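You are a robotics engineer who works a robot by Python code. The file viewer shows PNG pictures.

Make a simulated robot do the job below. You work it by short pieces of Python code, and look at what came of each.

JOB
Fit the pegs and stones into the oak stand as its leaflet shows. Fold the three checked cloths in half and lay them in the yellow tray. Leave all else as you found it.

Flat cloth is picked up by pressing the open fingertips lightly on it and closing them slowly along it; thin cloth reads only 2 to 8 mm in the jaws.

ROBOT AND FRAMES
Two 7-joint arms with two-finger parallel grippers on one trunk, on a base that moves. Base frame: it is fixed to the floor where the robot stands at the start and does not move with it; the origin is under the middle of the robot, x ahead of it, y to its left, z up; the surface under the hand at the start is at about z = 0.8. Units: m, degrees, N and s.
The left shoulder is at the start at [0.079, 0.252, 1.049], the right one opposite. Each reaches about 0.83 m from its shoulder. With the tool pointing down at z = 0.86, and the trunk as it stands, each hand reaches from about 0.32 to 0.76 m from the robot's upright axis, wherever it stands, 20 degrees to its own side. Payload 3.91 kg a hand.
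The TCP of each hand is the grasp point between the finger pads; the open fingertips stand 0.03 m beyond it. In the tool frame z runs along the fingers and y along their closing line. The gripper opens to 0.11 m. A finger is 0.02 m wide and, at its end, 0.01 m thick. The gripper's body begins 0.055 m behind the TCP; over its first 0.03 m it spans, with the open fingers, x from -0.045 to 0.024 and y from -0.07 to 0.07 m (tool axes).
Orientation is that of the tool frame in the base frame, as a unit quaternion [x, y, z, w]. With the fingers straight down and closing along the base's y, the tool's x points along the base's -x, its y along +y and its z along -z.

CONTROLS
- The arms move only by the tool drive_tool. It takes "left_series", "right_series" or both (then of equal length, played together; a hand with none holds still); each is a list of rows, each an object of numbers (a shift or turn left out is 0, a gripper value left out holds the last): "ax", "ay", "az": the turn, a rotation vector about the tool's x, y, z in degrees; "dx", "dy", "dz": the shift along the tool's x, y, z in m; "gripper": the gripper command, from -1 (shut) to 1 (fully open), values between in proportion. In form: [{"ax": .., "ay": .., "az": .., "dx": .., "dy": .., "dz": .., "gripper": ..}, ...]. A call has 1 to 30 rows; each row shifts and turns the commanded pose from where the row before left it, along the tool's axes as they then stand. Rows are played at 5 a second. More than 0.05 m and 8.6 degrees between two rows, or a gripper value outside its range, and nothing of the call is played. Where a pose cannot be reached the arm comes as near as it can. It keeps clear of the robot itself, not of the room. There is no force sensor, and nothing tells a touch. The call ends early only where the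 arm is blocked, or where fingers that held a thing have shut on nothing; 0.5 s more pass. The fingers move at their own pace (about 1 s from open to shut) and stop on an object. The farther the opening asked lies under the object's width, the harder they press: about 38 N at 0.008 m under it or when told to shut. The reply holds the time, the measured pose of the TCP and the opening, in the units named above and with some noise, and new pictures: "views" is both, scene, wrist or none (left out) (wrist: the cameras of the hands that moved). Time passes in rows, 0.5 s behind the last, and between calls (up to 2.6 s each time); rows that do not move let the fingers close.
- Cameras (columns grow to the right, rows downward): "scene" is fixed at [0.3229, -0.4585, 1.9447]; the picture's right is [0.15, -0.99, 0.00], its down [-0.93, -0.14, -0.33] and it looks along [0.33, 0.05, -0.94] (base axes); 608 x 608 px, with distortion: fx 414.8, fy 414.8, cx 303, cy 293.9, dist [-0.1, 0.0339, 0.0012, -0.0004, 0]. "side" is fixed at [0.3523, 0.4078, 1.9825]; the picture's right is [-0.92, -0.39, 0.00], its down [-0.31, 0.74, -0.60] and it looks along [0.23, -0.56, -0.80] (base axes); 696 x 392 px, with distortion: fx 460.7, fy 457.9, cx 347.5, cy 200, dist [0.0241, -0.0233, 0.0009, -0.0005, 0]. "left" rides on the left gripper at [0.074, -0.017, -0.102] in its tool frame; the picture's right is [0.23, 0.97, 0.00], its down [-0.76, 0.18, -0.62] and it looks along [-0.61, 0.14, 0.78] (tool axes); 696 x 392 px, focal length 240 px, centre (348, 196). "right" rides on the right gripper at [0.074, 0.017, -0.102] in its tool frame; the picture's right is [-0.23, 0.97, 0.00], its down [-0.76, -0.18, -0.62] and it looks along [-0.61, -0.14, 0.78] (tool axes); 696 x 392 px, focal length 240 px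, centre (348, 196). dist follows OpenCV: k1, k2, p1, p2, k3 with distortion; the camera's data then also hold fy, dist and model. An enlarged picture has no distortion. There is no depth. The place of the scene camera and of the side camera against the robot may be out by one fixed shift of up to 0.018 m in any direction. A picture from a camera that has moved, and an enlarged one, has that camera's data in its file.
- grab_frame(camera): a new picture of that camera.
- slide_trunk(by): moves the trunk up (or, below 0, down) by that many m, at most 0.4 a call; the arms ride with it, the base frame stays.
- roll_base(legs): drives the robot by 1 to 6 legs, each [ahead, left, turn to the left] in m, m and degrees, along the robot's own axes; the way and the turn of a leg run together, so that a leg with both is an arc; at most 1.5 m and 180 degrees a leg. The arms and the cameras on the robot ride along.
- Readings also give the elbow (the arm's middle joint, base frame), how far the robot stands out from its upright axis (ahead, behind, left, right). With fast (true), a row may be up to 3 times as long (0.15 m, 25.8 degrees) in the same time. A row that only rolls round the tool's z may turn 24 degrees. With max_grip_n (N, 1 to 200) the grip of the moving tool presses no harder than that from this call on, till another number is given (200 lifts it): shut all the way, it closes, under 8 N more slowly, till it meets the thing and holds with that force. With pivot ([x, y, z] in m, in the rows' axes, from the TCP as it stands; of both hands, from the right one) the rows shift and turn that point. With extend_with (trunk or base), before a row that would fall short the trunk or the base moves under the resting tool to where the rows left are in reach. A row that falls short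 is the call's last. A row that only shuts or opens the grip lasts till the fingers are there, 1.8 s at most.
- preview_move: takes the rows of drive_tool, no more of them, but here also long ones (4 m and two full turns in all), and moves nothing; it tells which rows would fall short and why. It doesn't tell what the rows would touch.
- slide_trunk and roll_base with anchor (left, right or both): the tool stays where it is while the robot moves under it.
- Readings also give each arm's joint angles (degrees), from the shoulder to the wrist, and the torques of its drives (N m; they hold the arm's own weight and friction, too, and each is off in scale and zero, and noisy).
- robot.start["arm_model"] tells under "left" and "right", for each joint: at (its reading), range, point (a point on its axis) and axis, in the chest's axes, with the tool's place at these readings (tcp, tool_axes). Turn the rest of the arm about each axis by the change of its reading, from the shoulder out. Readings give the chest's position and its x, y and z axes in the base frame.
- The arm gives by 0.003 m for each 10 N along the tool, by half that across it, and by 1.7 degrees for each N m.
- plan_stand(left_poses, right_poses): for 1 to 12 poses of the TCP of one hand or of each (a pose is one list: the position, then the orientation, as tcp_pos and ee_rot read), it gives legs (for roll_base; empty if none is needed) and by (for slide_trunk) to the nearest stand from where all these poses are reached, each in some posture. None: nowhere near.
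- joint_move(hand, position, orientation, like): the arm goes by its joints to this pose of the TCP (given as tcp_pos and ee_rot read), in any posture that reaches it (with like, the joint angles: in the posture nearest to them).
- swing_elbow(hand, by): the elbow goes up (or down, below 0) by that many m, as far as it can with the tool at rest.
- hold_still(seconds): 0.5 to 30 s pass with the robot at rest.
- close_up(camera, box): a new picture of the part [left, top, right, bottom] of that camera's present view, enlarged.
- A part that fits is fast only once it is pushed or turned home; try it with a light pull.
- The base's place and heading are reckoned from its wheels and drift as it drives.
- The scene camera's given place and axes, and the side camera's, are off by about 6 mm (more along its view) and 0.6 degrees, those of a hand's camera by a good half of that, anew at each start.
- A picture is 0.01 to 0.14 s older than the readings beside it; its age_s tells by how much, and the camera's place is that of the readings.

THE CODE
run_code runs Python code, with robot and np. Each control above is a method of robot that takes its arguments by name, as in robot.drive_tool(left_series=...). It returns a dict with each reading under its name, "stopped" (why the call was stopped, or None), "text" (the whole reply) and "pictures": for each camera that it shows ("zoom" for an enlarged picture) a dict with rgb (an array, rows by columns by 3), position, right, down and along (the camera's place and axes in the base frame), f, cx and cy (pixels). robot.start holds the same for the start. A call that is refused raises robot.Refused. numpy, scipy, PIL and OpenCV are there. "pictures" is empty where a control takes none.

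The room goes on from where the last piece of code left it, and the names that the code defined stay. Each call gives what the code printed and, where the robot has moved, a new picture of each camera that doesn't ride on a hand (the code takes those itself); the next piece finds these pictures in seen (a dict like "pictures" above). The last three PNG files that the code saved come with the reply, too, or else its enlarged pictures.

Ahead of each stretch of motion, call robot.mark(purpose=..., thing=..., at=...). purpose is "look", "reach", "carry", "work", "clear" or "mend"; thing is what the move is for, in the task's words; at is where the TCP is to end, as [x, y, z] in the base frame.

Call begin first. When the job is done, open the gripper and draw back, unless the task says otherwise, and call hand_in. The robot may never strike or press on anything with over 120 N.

Request:
begin()

```text
The code runs in /workdir/runs/start0.
t: 0.0
left_tcp_pos: [0.515, 0.1876, 1.0214]
left_ee_rot: [-0.001, 1.0, 0.0, 0.001]
left_opening: 0.11
left_joint angles: [147.5, 38.1, -95.4, 97.0, -69.8, 97.3, -120.7]
left_joint torques: [16.87, -0.86, 7.53, -1.8, 0.09, -0.06, -0.03]
left_elbow: [0.3349, 0.4341, 1.1623]
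right_tcp_pos: [0.4282, -0.5834, 1.0197]
right_ee_rot: [-0.001, 1.0, -0.001, -0.002]
right_opening: 0.11
right_joint angles: [153.9, -0.2, 97.0, 86.4, 58.5, 85.8, 96.8]
right_joint torques: [15.93, -2.54, -6.98, -1.36, 0.0, -0.01, 0.05]
right_elbow: [0.3669, -0.2812, 1.2161]
trunk travel left (down, up): [-0.311, 0.204]
robot x, y, heading: [-0.001, -0.0029, -0.2]
stands out: [0.56, 0.31, 0.5, 0.65]
chest position: [0.0624, -0.0001, 1.0597]
chest axes: [[0.8382, 0.0, -0.5454], [0.0, 1.0, 0.0], [0.5454, 0.0, 0.8382]]
at 0 s; pictures: scene, side
```

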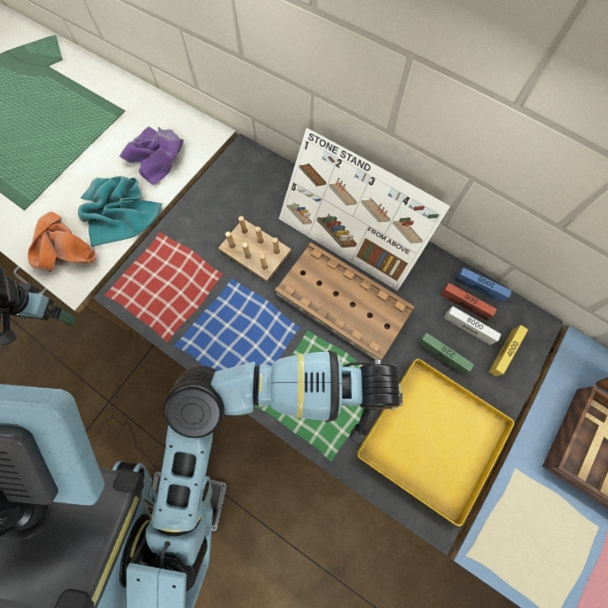

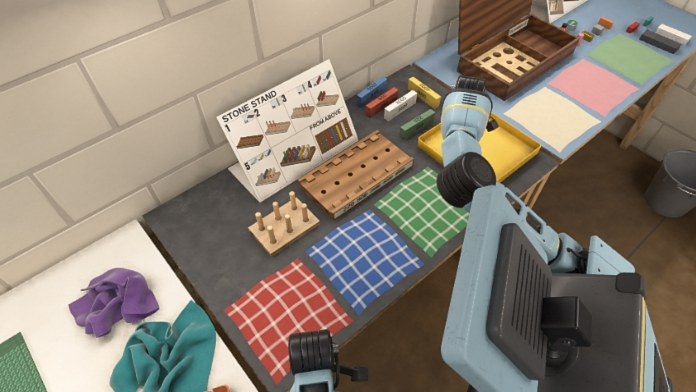

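```python
import json
print(robot.start.keys())
print(robot.start['arm_model'])
for k,v in robot.start['pictures'].items():
    print(k,{a:b for a,b in v.items() if a!='rgb'})
from PIL import Image
def save(p,name):
    Image.fromarray(np.asarray(p['rgb']).astype(np.uint8)).save(name)
r=robot.close_up(camera='scene',box=[270,120,455,305]); z1=r['pictures']['zoom']; save(z1,'a.png')
print({a:b for a,b in z1.items() if a!='rgb'}, z1['rgb'].shape)
r=robot.close_up(camera='side',box=[205,50,375,210]); z2=r['pictures']['zoom']; save(z2,'b.png')
```

```text
dict_keys(['stopped', 'text', 't', 'left_tcp_pos', 'left_ee_rot', 'left_opening', 'left_joint angles', 'left_joint torques', 'left_elbow', 'right_tcp_pos', 'right_ee_rot', 'right_opening', 'right_joint angles', 'right_joint torques', 'right_elbow', 'trunk travel left (down, up)', 'robot x, y, heading', 'stands out', 'chest position', 'chest axes', 'pictures', 'arm_model'])
{'left': {'at': [147.47, 38.13, -95.39, 96.96, -69.8, 97.28, -120.71], 'range': [[-66.0, 170.0], [-23.0, 147.0], [-147.0, 147.0], [2.0, 144.0], [-164.0, 164.0], [-115.0, 115.0], [-172.0, 172.0]], 'point': [[0.02, 0.182, 0.0], [0.02, 0.252, 0.0], [0.0622, 0.3136, 0.0662], [0.1731, 0.434, 0.2348], [0.2221, 0.3657, 0.294], [0.2963, 0.1877, 0.3742], [0.3264, 0.1877, 0.3281]], 'axis': [[0.0, -1.0, 0.0], [-0.8431, 0.0, 0.5377], [-0.423, -0.6174, -0.6633], [0.8083, 0.0738, -0.5842], [-0.3554, 0.8522, -0.384], [0.7197, 0.5116, 0.4693], [-0.5466, 0.0007, 0.8374]], 'slides': [False, False, False, False, False, False, False], 'tcp': [0.4002, 0.1876, 0.2151], 'tool_axes': [[-0.8374, -0.0011, -0.5466], [-0.0005, 1.0, -0.0012], [0.5466, -0.0007, -0.8374]]}, 'right': {'at': [153.89, -0.16, 97.03, 86.39, 58.46, 85.83, 96.78], 'range': [[-66.0, 170.0], [-23.0, 147.0], [-147.0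, 147.0], [2.0, 144.0], [-164.0, 164.0], [-115.0, 115.0], [-172.0, 172.0]], 'point': [[0.02, -0.182, 0.0], [0.02, -0.252, 0.0], [0.0639, -0.2517, 0.0897], [0.1698, -0.2808, 0.2973], [0.1964, -0.3762, 0.3248], [0.2254, -0.5831, 0.3259], [0.2552, -0.5832, 0.2797]], 'axis': [[0.0, -1.0, 0.0], [0.898, 0.0, -0.4401], [0.4401, 0.0029, 0.898], [0.891, 0.1225, -0.4371], [0.1387, -0.9903, 0.0054], [0.8344, 0.1198, 0.5379], [0.542, -0.0021, -0.8403]], 'slides': [False, False, False, False, False, False, False], 'tcp': [0.3284, -0.5835, 0.1663], 'tool_axes': [[-0.8403, -0.0018, -0.542], [-0.0004, 1.0, -0.0027], [0.542, -0.0021, -0.8403]]}}
scene {'position': array([ 0.3229, -0.4585,  1.9447]), 'right': array([ 0.146 , -0.9893,  0.    ]), 'down': array([-0.9323, -0.1376, -0.3344]), 'along': array([ 0.3308,  0.0488, -0.9424]), 'f': 414.8, 'cx': 303.0, 'cy': 293.9, 'fy': 414.8, 'dist': array([-0.1   ,  0.0339,  0.0012, -0.0004,  0.    ]), 'model': 'radial', 'age_s': 0.101}
right {'position': array([ 0.3545, -0.5658,  1.1213]), 'right': array([ 0.2257,  0.9742, -0.0037]), 'down': array([ 0.7639, -0.1746,  0.6213]), 'along': array([ 0.6045, -0.1431, -0.7836]), 'f': 239.6, 'cx': 348.0, 'cy': 196.0, 'age_s': 0.08}
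left {'position': array([0.4404, 0.1707, 1.1228]), 'right': array([-0.2283,  0.9736, -0.0021]), 'down': array([0.7602, 0.1796, 0.6243]), 'along': array([ 0.6081,  0.1409, -0.7812]), 'f': 239.6, 'cx': 348.0, 'cy': 196.0, 'age_s': 0.095}
side {'position': array([0.3523, 0.4078, 1.9825]), 'right': array([-0.9228, -0.3853,  0.    ]), 'down': array([-0.3074,  0.7362, -0.6029]), 'along': array([ 0.2323, -0.5563, -0.7978]), 'f': 460.7, 'cx': 347.5, 'cy': 200.0, 'fy': 457.9, 'dist': array([ 0.0241, -0.0233,  0.0009, -0.0005,  0.    ]), 'model': 'radial', 'age_s': 0.093}
{'position': array([ 0.3229, -0.4585,  1.9447]), 'right': array([ 0.146 , -0.9893,  0.    ]), 'down': array([-0.9323, -0.1376, -0.3344]), 'along': array([ 0.3308,  0.0488, -0.9424]), 'f': 1322.0, 'cx': 107.4, 'cy': 572.3, 'age_s': 0.101} (608, 608, 3)
at 0 s; pictures: a.png, b.png
```

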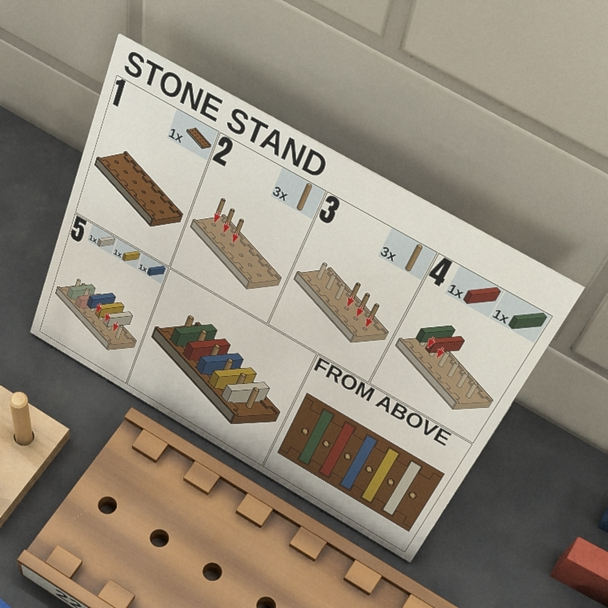

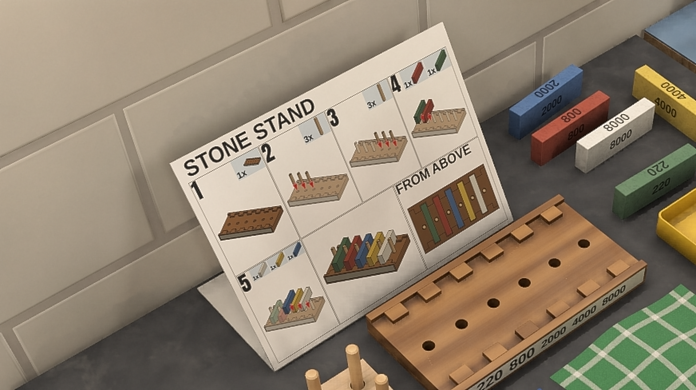

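```python
r=robot.close_up(camera='scene',box=[275,140,375,240]); save(r['pictures']['zoom'],'a.png')
r=robot.close_up(camera='scene',box=[345,170,445,270]); save(r['pictures']['zoom'],'b.png')
r=robot.close_up(camera='scene',box=[310,195,410,295]); save(r['pictures']['zoom'],'c.png')
```

```text
at 0 s; pictures: a.png, b.png, c.png
```

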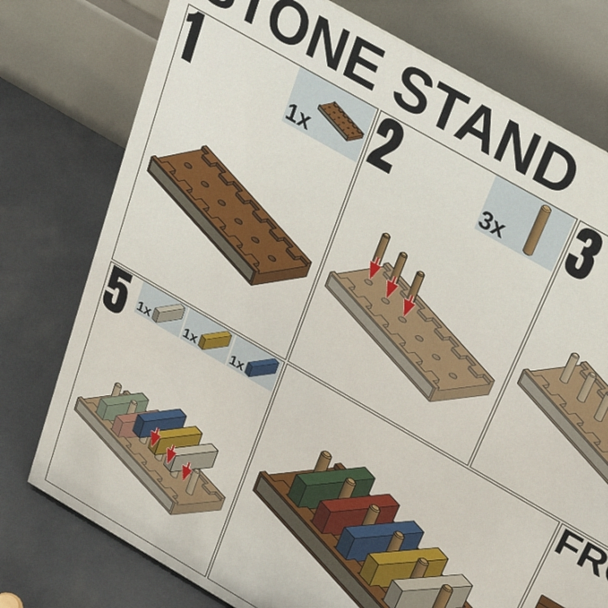

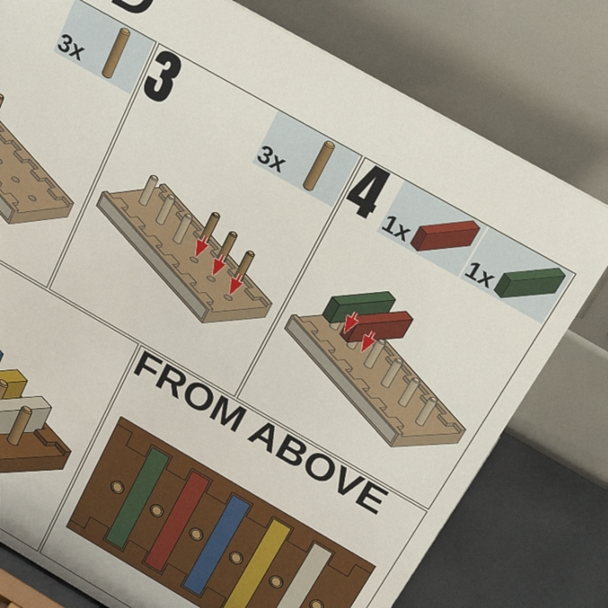

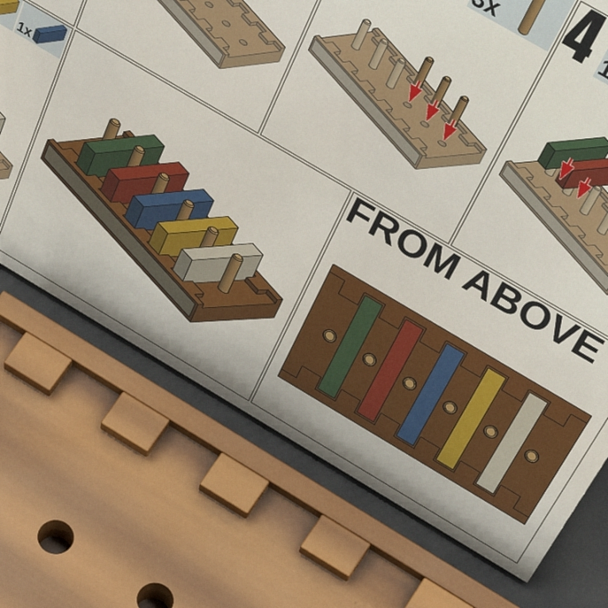

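```python
r=robot.close_up(camera='scene',box=[265,225,425,385]); zs_stand=r['pictures']['zoom']; save(zs_stand,'a.png')
r=robot.close_up(camera='scene',box=[205,200,305,300]); zs_pegs=r['pictures']['zoom']; save(zs_pegs,'b.png')
r=robot.close_up(camera='scene',box=[410,255,540,385]); zs_stones=r['pictures']['zoom']; save(zs_stones,'c.png')
```

```text
at 0 s; pictures: a.png, b.png, c.png
```

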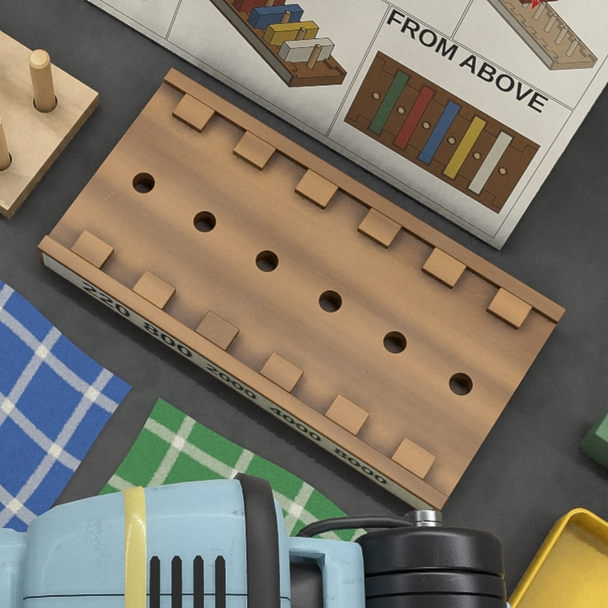

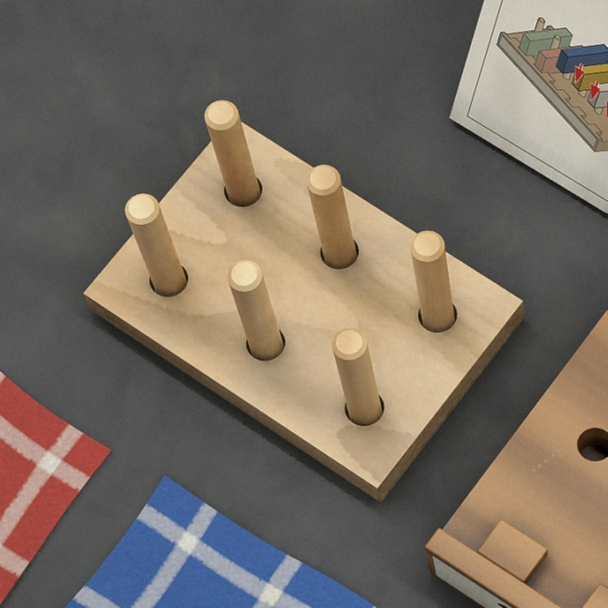

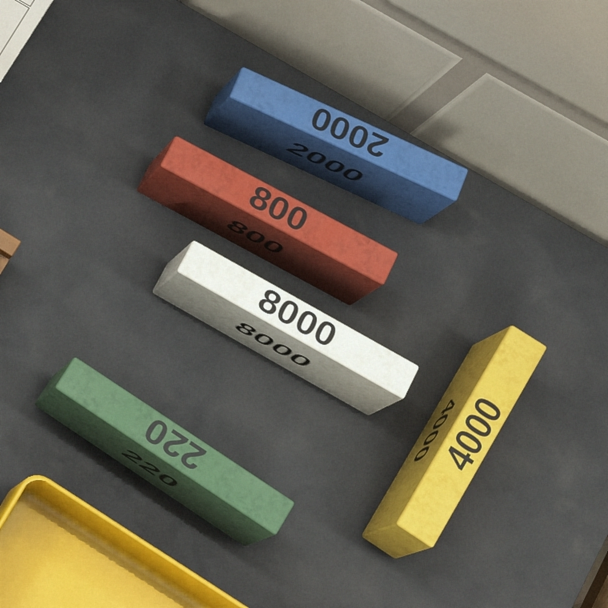

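```python
r=robot.close_up(camera='side',box=[280,122,440,222]); zd_stand=r['pictures']['zoom']; save(zd_stand,'a.png')
r=robot.close_up(camera='side',box=[230,185,346,260]); zd_pegs=r['pictures']['zoom']; save(zd_pegs,'b.png')
r=robot.close_up(camera='side',box=[340,68,460,145]); zd_stones=r['pictures']['zoom']; save(zd_stones,'c.png')
```

```text
at 0 s; pictures: a.png, b.png, c.png
```

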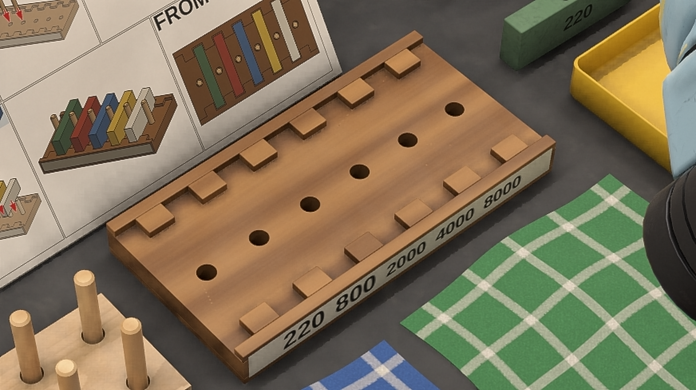

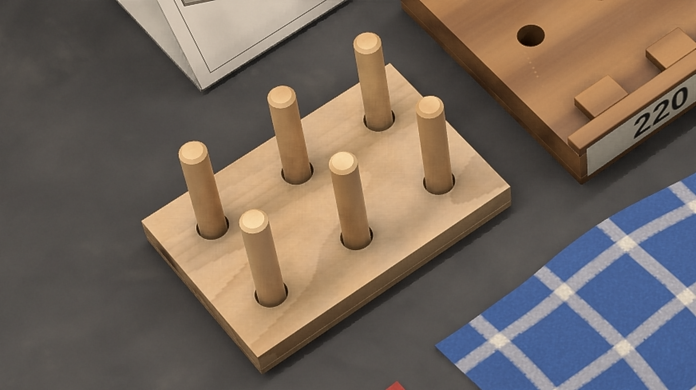

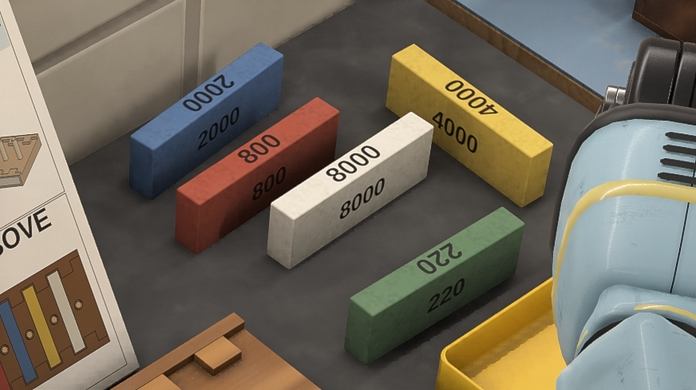

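```python
import cv2
from scipy.spatial.transform import Rotation as Rot
np.set_printoptions(precision=4,suppress=True,linewidth=150)
def ray(p,u,v):
    f=p['f']; fy=p.get('fy',f)
    if 'dist' in p and p['dist'] is not None:
        K=np.array([[f,0,p['cx']],[0,fy,p['cy']],[0,0,1.]])
        xy=cv2.undistortPoints(np.array([[[u,v]]],float),K,np.array(p['dist'],float))[0,0]
    else: xy=[(u-p['cx'])/f,(v-p['cy'])/fy]
    d=xy[0]*np.array(p['right'])+xy[1]*np.array(p['down'])+np.array(p['along'])
    return np.array(p['position'],float),d/np.linalg.norm(d)
def onz(p,u,v,z):
    o,d=ray(p,u,v); return o+d*(z-o[2])/d[2]
def proj(p,P):
    q=np.array(P)-np.array(p['position'])
    x,y,z=q@np.array(p['right']),q@np.array(p['down']),q@np.array(p['along'])
    x/=z;y/=z
    f=p['f']; fy=p.get('fy',f)
    if 'dist' in p and p['dist'] is not None:
        k1,k2,p1,p2,k3=p['dist']; r2=x*x+y*y; s=1+k1*r2+k2*r2*r2+k3*r2**3
        x,y=x*s+2*p1*x*y+p2*(r2+2*x*x), y*s+p1*(r2+2*y*y)+2*p2*x*y
    return np.array([p['cx']+f*x,p['cy']+fy*y])
def tri(obs):
    A=np.zeros((3,3));b=np.zeros(3);rs=[]
    for p,u,v in obs:
        o,d=ray(p,u,v);M=np.eye(3)-np.outer(d,d);A+=M;b+=M@o;rs.append((o,M))
    P=np.linalg.solve(A,b)
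    return P,[round(float(np.linalg.norm(M@(P-o))),4) for o,M in rs]
hs=[(143.5,182.5),(204.5,221.5),(266.5,261),(330,301),(394.5,342.5),(461,384)]
hd=[(206.5,272),(259,238),(310,204.5),(359.5,172),(407.5,140),(454,109)]
for a,b in zip(hs,hd): print('hole',*tri([(zs_stand,*a),(zd_stand,*b)]))
ps=[(222,112),(324,178),(428,243),(142,206),(246,273),(350,342)]
pd=[(193,150),(282,95),(367,41),(253,219),(343,161),(430,104)]
for a,b in zip(ps,pd): print('pegtop',*tri([(zs_pegs,*a),(zd_pegs,*b)]))
for a,b in zip([(83,295),(381,488),(523,301)],[(261,359),(511,187),(389,63)]): print('pegboard',*tri([(zs_pegs,*a),(zd_pegs,*b)]))
save(robot.start['pictures']['left'],'a.png');save(robot.start['pictures']['right'],'b.png')
```

```text
hole [ 0.7714 -0.3916  0.8386] [0.0034, 0.0034]
hole [ 0.7469 -0.4421  0.837 ] [0.0036, 0.0036]
hole [ 0.7222 -0.4927  0.8362] [0.0038, 0.0038]
hole [ 0.6977 -0.5436  0.835 ] [0.0041, 0.0041]
hole [ 0.6728 -0.5945  0.8342] [0.0039, 0.0039]
hole [ 0.6485 -0.6461  0.8327] [0.0041, 0.0041]
pegtop [ 0.8845 -0.1973  0.909 ] [0.0031, 0.0031]
pegtop [ 0.8578 -0.2509  0.9074] [0.0032, 0.0032]
pegtop [ 0.8317 -0.3044  0.9066] [0.0035, 0.0035]
pegtop [ 0.8317 -0.1699  0.908 ] [0.0025, 0.0025]
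pegtop [ 0.8053 -0.224   0.9063] [0.0028, 0.0028]
pegtop [ 0.7779 -0.2777  0.9065] [0.0027, 0.0027]
pegboard [ 0.8168 -0.13    0.8317] [0.0026, 0.0026]
pegboard [ 0.7392 -0.2922  0.8265] [0.0031, 0.0031]
pegboard [ 0.8452 -0.3447  0.8303] [0.0033, 0.0033]
at 0 s; pictures: a.png, b.png
```

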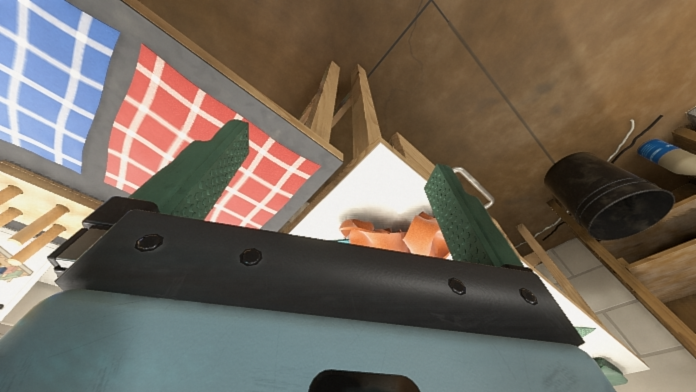

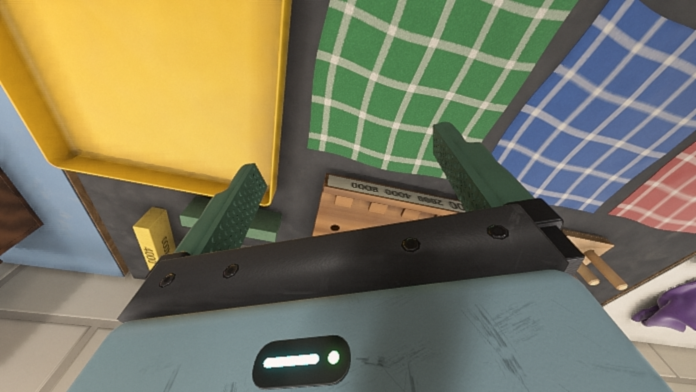

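```python
TH=np.radians(-25.8)
N=np.array([np.cos(TH),np.sin(TH),0]); L=np.array([-np.sin(TH),np.cos(TH),0]); Z=np.array([0,0,1.])
def W(n,l,z): return n*N+l*L+z*Z
def T(P): P=np.array(P); return np.array([P@N,P@L,P[2]])
def projv(p,P):
    q=P-np.array(p['position'])
    x,y,z=q@np.array(p['right']),q@np.array(p['down']),q@np.array(p['along'])
    z=np.where(z<1e-3,1e-3,z)
    x=x/z;y=y/z
    f=p['f']; fy=p.get('fy',f)
    if 'dist' in p and p['dist'] is not None:
        k1,k2,p1,p2,k3=p['dist']; r2=x*x+y*y; s=1+k1*r2+k2*r2*r2+k3*r2**3
        x,y=x*s+2*p1*x*y+p2*(r2+2*x*x), y*s+p1*(r2+2*y*y)+2*p2*x*y
    return p['cx']+f*x,p['cy']+fy*y
def ortho(p,n0,n1,l0,l1,z,res,grid=0.1):
    ns=np.arange(n1,n0,-res); ls=np.arange(l1,l0,-res)
    P=ns[:,None,None]*N+ls[None,:,None]*L+z*Z
    u,v=projv(p,P)
    im=cv2.remap(np.asarray(p['rgb']).astype(np.uint8),u.astype(np.float32),v.astype(np.float32),cv2.INTER_CUBIC)
    im=np.ascontiguousarray(im)
    if grid:
        for n in np.arange(np.ceil(n0/grid)*grid,n1,grid):
            y=int(round((n1-n)/res)); cv2.line(im,(0,y),(12,y),(255,0,0),1); cv2.putText(im,'%.2f'%n,(14,y+4),0,0.4,(255,255,0),1)
            for l in np.arange(np.ceil(l0/grid)*grid,l1,grid):
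                x=int(round((l1-l)/res)); cv2.drawMarker(im,(x,y),(0,255,255),cv2.MARKER_CROSS,7,1)
        for l in np.arange(np.ceil(l0/grid)*grid,l1,grid):
            x=int(round((l1-l)/res)); cv2.line(im,(x,0),(x,12),(255,0,0),1); cv2.putText(im,'%.2f'%l,(x-15,24),0,0.4,(255,255,0),1)
    return im
S0=robot.start['pictures']
Image.fromarray(ortho(S0['scene'],0.0,1.25,-0.9,0.6,0.8,0.0015)).save('a.png')
Image.fromarray(ortho(S0['side'],0.0,1.25,-0.9,0.6,0.8,0.0015)).save('b.png')
for a,b in zip(hs,hd): print('hole',T(tri([(zs_stand,*a),(zd_stand,*b)])[0]))
for a,b in zip(ps,pd): print('pegtop',T(tri([(zs_pegs,*a),(zd_pegs,*b)])[0]))
```

```text
hole [ 0.865  -0.0168  0.8386]
hole [ 0.8649 -0.073   0.837 ]
hole [ 0.8646 -0.1292  0.8362]
hole [ 0.8647 -0.1857  0.835 ]
hole [ 0.8645 -0.2424  0.8342]
hole [ 0.8651 -0.2994  0.8327]
pegtop [0.8822 0.2073 0.909 ]
pegtop [0.8815 0.1475 0.9074]
pegtop [0.8813 0.0879 0.9066]
pegtop [0.8227 0.209  0.908 ]
pegtop [0.8225 0.1488 0.9063]
pegtop [0.8212 0.0886 0.9065]
at 0 s; pictures: a.png, b.png
```

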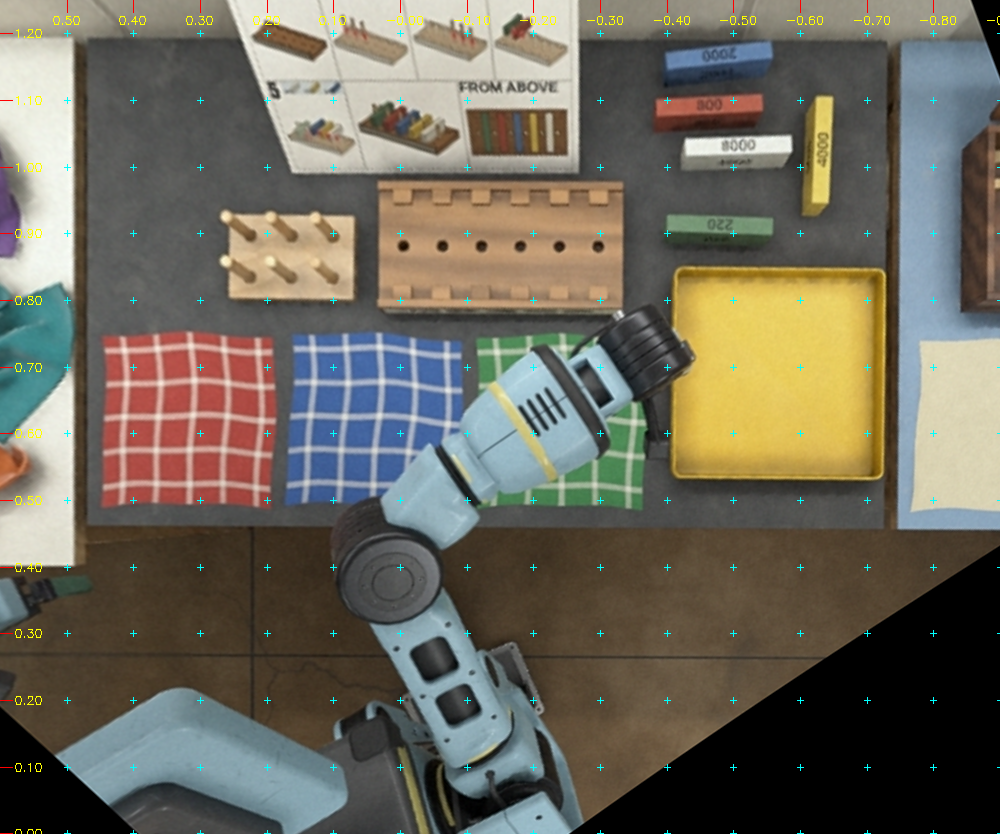

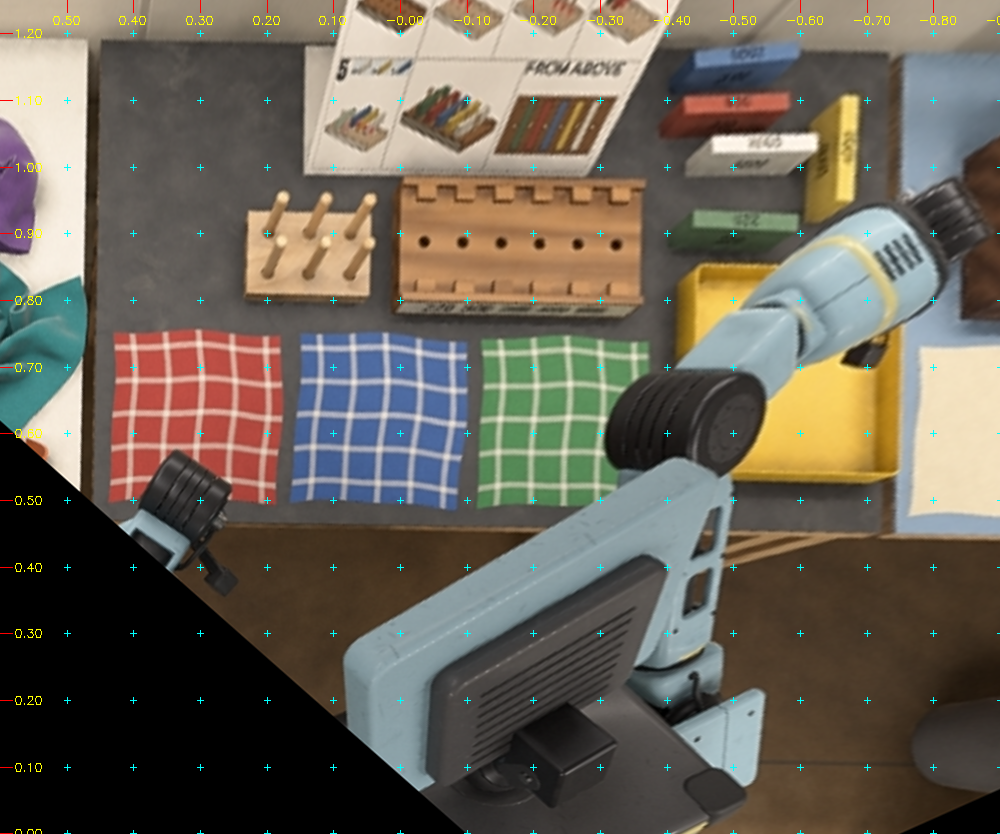

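```python
r=robot.close_up(camera='scene',box=[0,308,300,608]); save(r['pictures']['zoom'],'a.png')
r=robot.close_up(camera='side',box=[380,150,696,392]); save(r['pictures']['zoom'],'b.png')
def Rdown(yaw_deg,pitch=0):
    # yaw relative to bench axes; yaw 0: closing along L, tool x towards -N; pitch>0: fingers lean away from the robot(forward)
    R0=np.array([[-1,0,0],[0,1,0],[0,0,-1.]]).T
    return Rot.from_euler('z',np.degrees(TH)+yaw_deg,degrees=True).as_matrix()@Rot.from_euler('y',-pitch,degrees=True).as_matrix()@R0
def pose(P,R): return [float(x) for x in P]+[float(x) for x in Rot.from_matrix(R).as_quat()]
def ps_(**k):
    try:
        r=robot.plan_stand(**k); print({a:b for a,b in r.items() if a not in('pictures',)})
    except Exception as e: print('ERR',e)
ps_(left_poses=[pose(W(0.88,0.21,0.90),Rdown(0)),pose(W(0.865,-0.3,0.90),Rdown(0)),pose(W(0.865,-0.3,1.0),Rdown(0))])
ps_(left_poses=[pose(W(0.88,0.21,0.90),Rdown(0)),pose(W(0.865,-0.13,0.90),Rdown(0))])
ps_(right_poses=[pose(W(1.13,-0.47,0.86),Rdown(90)),pose(W(0.865,-0.15,0.88),Rdown(0))])
ps_(right_poses=[pose(W(1.13,-0.47,0.86),Rdown(-90)),pose(W(0.865,-0.15,0.88),Rdown(0))])
```

```text
{'stopped': None, 'text': 'legs: [[0.225, -0.375, 0.0], [0.0, 0.0, -30.0]]\nby: 0.0', 'legs': [[0.225, -0.375, 0.0], [0.0, 0.0, -30.0]], 'by': 0.0}
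{'stopped': None, 'text': 'legs: [[0.225, -0.375, 0.0], [0.0, 0.0, -15.0]]\nby: 0.0', 'legs': [[0.225, -0.375, 0.0], [0.0, 0.0, -15.0]], 'by': 0.0}
{'stopped': None, 'text': 'legs: [[0.225, -0.375, 0.0]]\nby: 0.1', 'legs': [[0.225, -0.375, 0.0]], 'by': 0.1}
{'stopped': None, 'text': 'legs: [[0.225, -0.375, 0.0]]\nby: 0.1', 'legs': [[0.225, -0.375, 0.0]], 'by': 0.1}
at 0 s; pictures: scene, side, a.png, b.png
```

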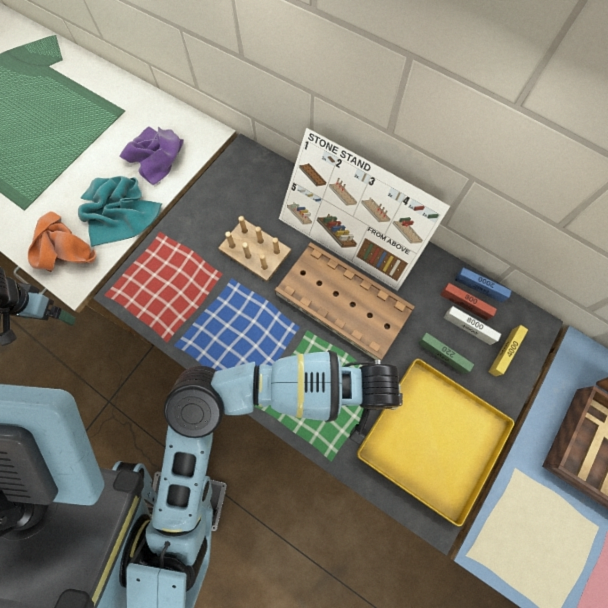

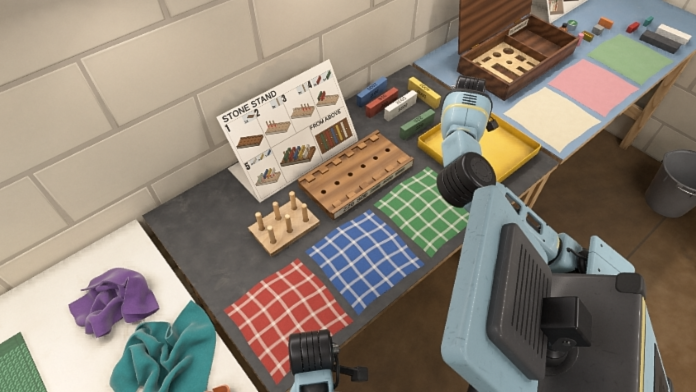

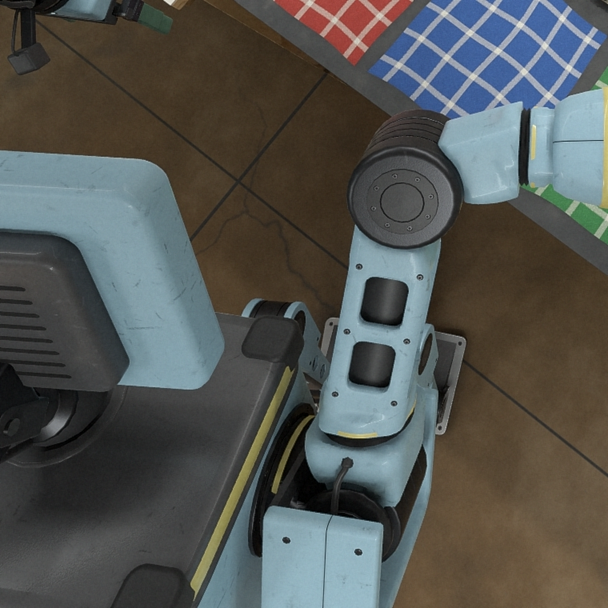

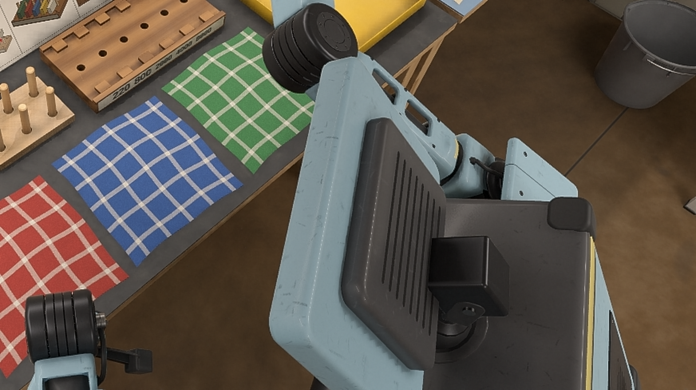

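```python
AM=robot.start['arm_model']
def fk_chest(hand,q,allpts=False):
    m=AM[hand]; R=np.eye(3); t=np.zeros(3); pts=[];axs=[]
    for i in range(7):
        p=np.array(m['point'][i]);a=np.array(m['axis'][i]);a=a/np.linalg.norm(a)
        pts.append(R@p+t);axs.append(R@a)
        Ri=Rot.from_rotvec(a*np.radians(q[i]-m['at'][i])).as_matrix()
        t=R@(p-Ri@p)+t; R=R@Ri
    P=R@np.array(m['tcp'])+t; Rt=R@np.array(m['tool_axes']).T
    if allpts: return P,Rt,np.array(pts),np.array(axs)
    return P,Rt
s=robot.start
Rc=np.array(s['chest axes']).T; Pc=np.array(s['chest position'])
for h in('left','right'):
    P,R=fk_chest(h,s[h+'_joint angles']); print(Rc@P+Pc, s[h+'_tcp_pos'],Rot.from_matrix(Rc@R).as_quat())
# stones: top corners
st_s={'blue':[(241,68),(467,170),(455,198),(230,95)],'red':[(176,136),(397,253),(383,280),(162,163)],'white':[(193,240),(419,367),(404,395),(178,267)],'green':[(75,358),(294,503),(277,532),(57,386)],'yellow':[(513,325),(546,348),(433,547),(398,525)]}
st_d={'blue':[(130,134),(263,42),(283,55),(150,151)],'red':[(176,186),(319,96),(339,111),(196,204)],'white':[(269,203),(413,112),(433,126),(290,220)],'green':[(346,297),(504,207),(524,222),(367,317)],'yellow':[(388,55),(413,43),(552,145),(527,159)]}
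for k in st_s:
    print(k)
    for a,b in zip(st_s[k],st_d[k]):
        P,e=tri([(zs_stones,*a),(zd_stones,*b)]); print('  ',T(P),e)
print('bottom corners')
for a,b in [((205,121),(131,184)),((138,189),(175,236)),((153,291),(268,251)),((38,402),(345,345)),((246,546),(520,272)),((369,415),(430,175))]:
    P,e=tri([(zs_stones,*a),(zd_stones,*b)]); print('  ',T(P),e)
print('stand corners')
for a,b in [((170,68),(106,225)),((565,312),(416,31)),((441,511),(555,142)),((38,246),(240,358))]:
    P,e=tri([(zs_stand,*a),(zd_stand,*b)]); print('  ',T(P),e)
r=robot.close_up(camera='scene',box=[400,130,600,330]); zs_wall=r['pictures']['zoom']; save(zs_wall,'a.png')
r=robot.close_up(camera='side',box=[290,0,490,112]); zd_wall=r['pictures']['zoom']; save(zd_wall,'b.png')
```

```text
[0.5149 0.1873 1.0218] [0.515, 0.1876, 1.0214] [-0.0001  1.      0.0001  0.0008]
[ 0.4286 -0.5836  1.0203] [0.4282, -0.5834, 1.0197] [-0.0008  1.     -0.0016 -0.0015]
blue
   [ 1.1282 -0.3943  0.8588] [0.006, 0.006]
   [ 1.1448 -0.5448  0.856 ] [0.0081, 0.0081]
   [ 1.1246 -0.5469  0.8542] [0.0078, 0.0078]
   [ 1.1107 -0.3979  0.8522] [0.0064, 0.0064]
red
   [ 1.0641 -0.3814  0.8577] [0.0054, 0.0054]
   [ 1.0709 -0.5321  0.8551] [0.0074, 0.0074]
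   [ 1.051  -0.5332  0.8528] [0.0077, 0.0077]
   [ 1.0451 -0.3833  0.8524] [0.0058, 0.0058]
white
   [ 1.0105 -0.4232  0.8525] [0.0055, 0.0055]
   [ 1.0146 -0.5759  0.8502] [0.0071, 0.0071]
   [ 0.994  -0.576   0.8495] [0.0069, 0.0069]
   [ 0.9903 -0.4241  0.8496] [0.006, 0.006]
green
   [ 0.9055 -0.3982  0.8492] [0.0034, 0.0034]
   [ 0.8983 -0.5501  0.8482] [0.006, 0.006]
   [ 0.8777 -0.5495  0.8477] [0.0054, 0.0054]
   [ 0.8849 -0.3981  0.8453] [0.0038, 0.0038]
yellow
   [ 1.0742 -0.6129  0.8477] [0.0058, 0.0058]
   [ 1.0699 -0.635   0.8505] [0.0064, 0.0064]
   [ 0.9229 -0.6312  0.8442] [0.0057, 0.0057]
   [ 0.9257 -0.609   0.8409] [0.0045, 0.0045]
bottom corners
   [ 1.1171 -0.3948  0.8115] [0.002, 0.002]
   [ 1.0502 -0.3797  0.8132] [0.0037, 0.0037]
   [ 0.9939 -0.4203  0.8126] [0.0037, 0.0037]
   [ 0.8887 -0.3941  0.8124] [0.0041, 0.0041]
   [ 0.8739 -0.5492  0.8027] [0.0068, 0.0068]
   [ 0.99   -0.5756  0.8052] [0.0074, 0.0074]
stand corners
   [0.9529 0.018  0.8478] [0.004, 0.004]
   [ 0.9525 -0.3354  0.8414] [0.0049, 0.0049]
   [ 0.7757 -0.3346  0.8366] [0.0031, 0.0031]
   [0.7777 0.0198 0.8421] [0.0019, 0.0019]
at 0 s; pictures: a.png, b.png
```

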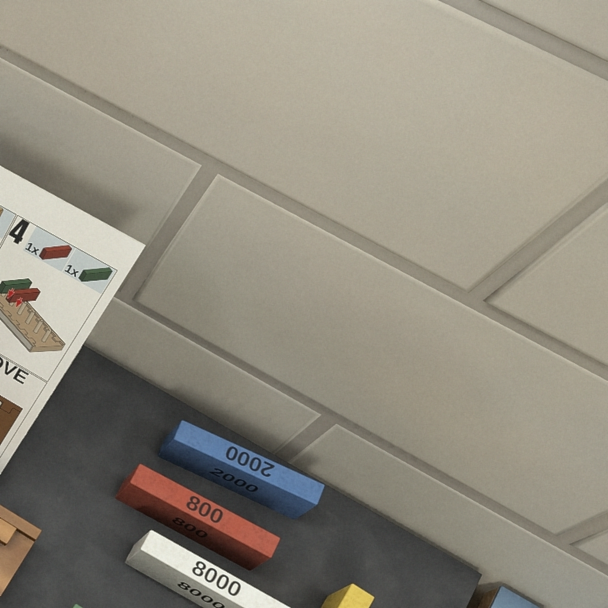

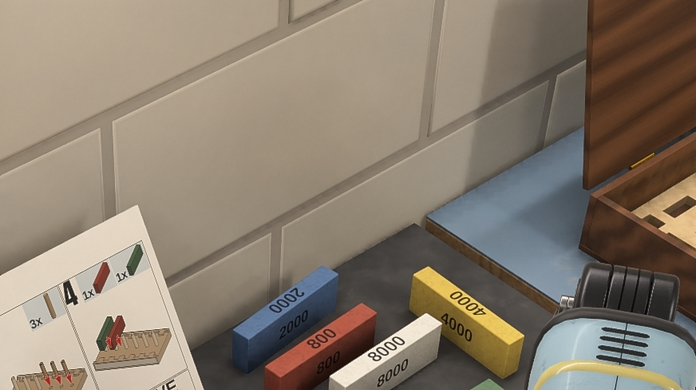

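```python
from scipy.optimize import least_squares
pairs=[];grp=[]
def add(ps_,a,pd_,b,g=None): pairs.append(((ps_,*a),(pd_,*b)));grp.append(g)
for a,b in zip(hs,hd): add(zs_stand,a,zd_stand,b,'hole')
for a,b in zip(ps,pd): add(zs_pegs,a,zd_pegs,b,'peg')
for k in st_s:
    for a,b in zip(st_s[k],st_d[k]): add(zs_stones,a,zd_stones,b,'stone')
for a,b in [((170,68),(106,225)),((565,312),(416,31)),((441,511),(555,142)),((38,246),(240,358))]: add(zs_stand,a,zd_stand,b,'rail')
for a,b in zip([(83,295),(381,488),(523,301)],[(261,359),(511,187),(389,63)]): add(zs_pegs,a,zd_pegs,b,'board')
for a,b in [((218,175),(113,121)),((333,425),(282,226)),((321,414),(271,234)),((201,165),(100,128)),((556,534),(419,140)),((486,301),(289,24)),((470,290),(278,27))]: add(zs_wall,a,zd_wall,b,'wall')
add(zs_wall,(146,245),zd_wall,(136,205),'leaf')
add(zs_wall,(481,572),zd_wall,(415,223),'table')
add(zs_pegs,(165,476),zd_pegs,(435,346),'table')
add(zs_stand,(159,398),zd_stand,(400,322),'table')
add(zs_stand,(133,388),zd_stand,(385,339),'table')
def adj(p,x):
    q=dict(p); R=Rot.from_rotvec(x[3:6]).as_matrix()
    q['position']=np.array(p['position'])+x[:3]
    for k in('right','down','along'): q[k]=R@np.array(p[k])
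    return q
def solve(x):
    return [tri([(adj(a[0],x[:6]),a[1],a[2]),(adj(b[0],x[6:]),b[1],b[2])])[0] for a,b in pairs]
def res(x):
    Ps=solve(x); r=[]
    for (a,b),P in zip(pairs,Ps):
        r+=list((proj(adj(a[0],x[:6]),P)-a[1:])/1.2); r+=list((proj(adj(b[0],x[6:]),P)-b[1:])/1.2)
    for g in('hole','peg','stone','rail','board','table'):
        z=np.array([P[2] for P,gg in zip(Ps,grp) if gg==g]); r+=list((z-z.mean())/0.001)
    r+=list(x[:3]/0.005)+list(x[3:6]/0.007)+list(x[6:9]/0.005)+list(x[9:]/0.007)
    return np.array(r)
sol=least_squares(res,np.zeros(12),x_scale=0.005,loss='soft_l1'); XC=sol.x; print(XC,sol.cost)
for P,g in zip(solve(XC),grp): print(g,T(P))
```

```text
[ 0.0013  0.0015 -0.0086  0.0049  0.0067 -0.0083 -0.0013 -0.0015  0.0086  0.0029  0.0054  0.0038] 55.82988699530048
hole [ 0.8577 -0.0177  0.8396]
hole [ 0.8569 -0.0735  0.8392]
hole [ 0.856  -0.1292  0.8395]
hole [ 0.8554 -0.185   0.8395]
hole [ 0.8545 -0.2409  0.8399]
hole [ 0.8543 -0.297   0.8396]
peg [0.8783 0.2057 0.9053]
peg [0.8768 0.1458 0.9048]
peg [0.8759 0.0863 0.9051]
peg [0.8186 0.2073 0.9053]
peg [0.8177 0.1471 0.9048]
peg [0.8157 0.0871 0.9061]
stone [ 1.1168 -0.3924  0.8606]
stone [ 1.1311 -0.5405  0.86  ]
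stone [ 1.1107 -0.5422  0.859 ]
stone [ 1.0991 -0.3958  0.8546]
stone [ 1.0524 -0.3791  0.8612]
stone [ 1.0569 -0.527   0.8613]
stone [ 1.0369 -0.5278  0.8595]
stone [ 1.0333 -0.3808  0.8564]
stone [ 0.998  -0.4196  0.8583]
stone [ 0.9997 -0.5689  0.8591]
stone [ 0.9791 -0.5687  0.859 ]
stone [ 0.9777 -0.4203  0.856 ]
stone [ 0.8933 -0.3941  0.8574]
stone [ 0.884  -0.5423  0.8598]
stone [ 0.8636 -0.5413  0.86  ]
stone [ 0.8728 -0.3938  0.8539]
stone [ 1.0587 -0.6056  0.8558]
stone [ 1.0541 -0.6271  0.8591]
stone [ 0.9072 -0.6211  0.8572]
stone [ 0.9102 -0.5996  0.8536]
rail [0.9464 0.0167 0.8464]
rail [ 0.9412 -0.333   0.847 ]
rail [ 0.7649 -0.3308  0.8463]
rail [0.7709 0.0188 0.8441]
board [0.7874 0.237  0.829 ]
board [0.7861 0.0575 0.8274]
board [0.9047 0.0561 0.829 ]
wall [ 1.1767 -0.29    1.1244]
wall [ 1.1687 -0.5108  0.9037]
wall [ 1.1748 -0.4983  0.8974]
wall [ 1.1772 -0.2744  1.1242]
wall [ 1.1699 -0.7221  0.9176]
wall [ 1.1769 -0.5125  1.1354]
wall [ 1.1771 -0.4979  1.1378]
leaf [ 1.1239 -0.2712  1.0709]
table [ 1.1605 -0.7217  0.811 ]
table [0.738  0.1531 0.8118]
table [ 0.73   -0.1167  0.8127]
table [ 0.7259 -0.0962  0.8119]
at 0 s; pictures: none, as the robot has not moved
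```

```python
def pst(tag,**k):
    try:
        r=robot.plan_stand(**k)
        lg=r['legs']
        if lg is None: print(tag,'None',r['text']);return
        x,y,h=robot_xyh
        for a,b,t in lg:
            c,s_=np.cos(np.radians(h)),np.sin(np.radians(h)); x+=c*a-s_*b;y+=s_*a+c*b;h+=t
        print(tag,lg,'by',r['by'],'-> n,l',T([x,y,0])[:2],'rel heading',round(h+25.8,1))
    except Exception as e: print(tag,'ERR',e)
robot_xyh=robot.start['robot x, y, heading']
pst('peg L',left_poses=[pose(W(0.88,0.21,0.90),Rdown(0))])
pst('peg R',right_poses=[pose(W(0.88,0.21,0.90),Rdown(0))])
pst('hole6 R',right_poses=[pose(W(0.86,-0.3,0.90),Rdown(0))])
pst('hole1 L',left_poses=[pose(W(0.86,-0.02,0.90),Rdown(0))])
pst('red cloth L',left_poses=[pose(W(0.75,0.4,0.84),Rdown(0))])
pst('far',right_poses=[pose(W(1.3,-0.3,0.90),Rdown(0))])
pst('far2',right_poses=[pose(W(1.15,0.2,0.86),Rdown(0))])
pst('yellow',right_poses=[pose(W(0.98,-0.61,0.86),Rdown(0))])
pst('white',right_poses=[pose(W(0.99,-0.5,0.86),Rdown(90))])
pst('tray L',left_poses=[pose(W(0.7,-0.6,0.86),Rdown(0))])
```

```text
peg L [[0.3, -0.15, 0.0], [0.0, 0.0, -15.0]] by 0.0 -> n,l [ 0.3357 -0.0087] rel heading 10.6
peg R [[0.3, 0.0, 0.0]] by 0.0 -> n,l [0.2709 0.1266] rel heading 25.6
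hole6 R [[0.15, -0.15, 0.0]] by 0.0 -> n,l [ 0.2004 -0.0735] rel heading 25.6
hole1 L [[0.225, -0.3, 0.0], [0.0, 0.0, -15.0]] by 0.0 -> n,l [ 0.3329 -0.1764] rel heading 10.6
red cloth L [[0.3, -0.075, 0.0]] by 0.0 -> n,l [0.3033 0.0589] rel heading 25.6
far None legs: None
by: None
far2 None legs: None
by: None
yellow [[0.15, -0.375, 0.0]] by 0.0 -> n,l [ 0.2977 -0.2764] rel heading 25.6
white [[0.225, -0.3, 0.0]] by 0.0 -> n,l [ 0.3329 -0.1764] rel heading 25.6
tray L [[-0.075, -0.6, 0.0], [0.0, 0.0, -30.0]] by 0.0 -> n,l [ 0.192  -0.5766] rel heading -4.4
at 0 s; pictures: scene, side
```

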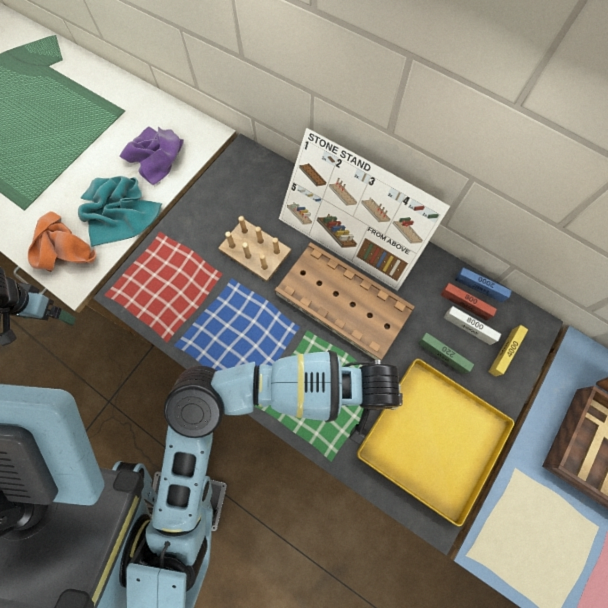

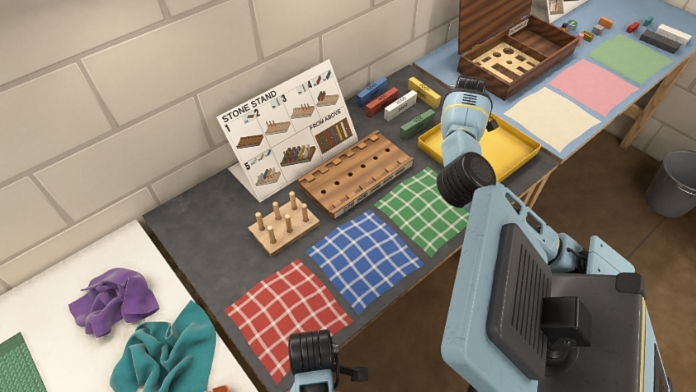

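```python
pst('free far',right_poses=[pose(W(-0.3,-1.3,0.90),Rdown(-90))])
pst('free far',right_poses=[pose(W(-0.3,-1.8,0.90),Rdown(-90))])
for n in (1.04,1.08,1.12,1.16): pst('stone n=%.2f'%n,right_poses=[pose(W(n,-0.45,0.86),Rdown(90))])
for n in (0.95,1.0,1.04,1.08,1.12): pst('left n=%.2f'%n,left_poses=[pose(W(n,-0.1,0.86),Rdown(0))])
```

```text
free far [[-0.525, -0.45, 0.0]] by 0.0 -> n,l [-0.2787 -0.6357] rel heading 25.6
free far [[-0.825, -0.825, 0.0]] by 0.0 -> n,l [-0.3872 -1.1035] rel heading 25.6
stone n=1.04 [[0.225, -0.375, 0.0]] by 0.1 -> n,l [ 0.3653 -0.244 ] rel heading 25.6
stone n=1.08 [[0.225, -0.375, 0.0]] by 0.1 -> n,l [ 0.3653 -0.244 ] rel heading 25.6
stone n=1.12 [[0.225, -0.375, 0.0]] by 0.1 -> n,l [ 0.3653 -0.244 ] rel heading 25.6
stone n=1.16 None legs: None
by: None
left n=0.95 [[0.3, -0.3, 0.0], [0.0, 0.0, -30.0]] by 0.0 -> n,l [ 0.4005 -0.144 ] rel heading -4.4
left n=1.00 [[0.225, -0.45, 0.0], [0.0, 0.0, -30.0]] by 0.0 -> n,l [ 0.3977 -0.3117] rel heading -4.4
left n=1.04 [[0.225, -0.15, 0.0], [0.0, 0.0, -90.0]] by 0.0 -> n,l [ 0.2681 -0.0411] rel heading -64.4
left n=1.08 [[0.225, -0.225, 0.0], [0.0, 0.0, -90.0]] by 0.1 -> n,l [ 0.3005 -0.1087] rel heading -64.4
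left n=1.12 [[0.225, -0.225, 0.0], [0.0, 0.0, -90.0]] by 0.1 -> n,l [ 0.3005 -0.1087] rel heading -64.4
at 0 s; pictures: scene, side
```

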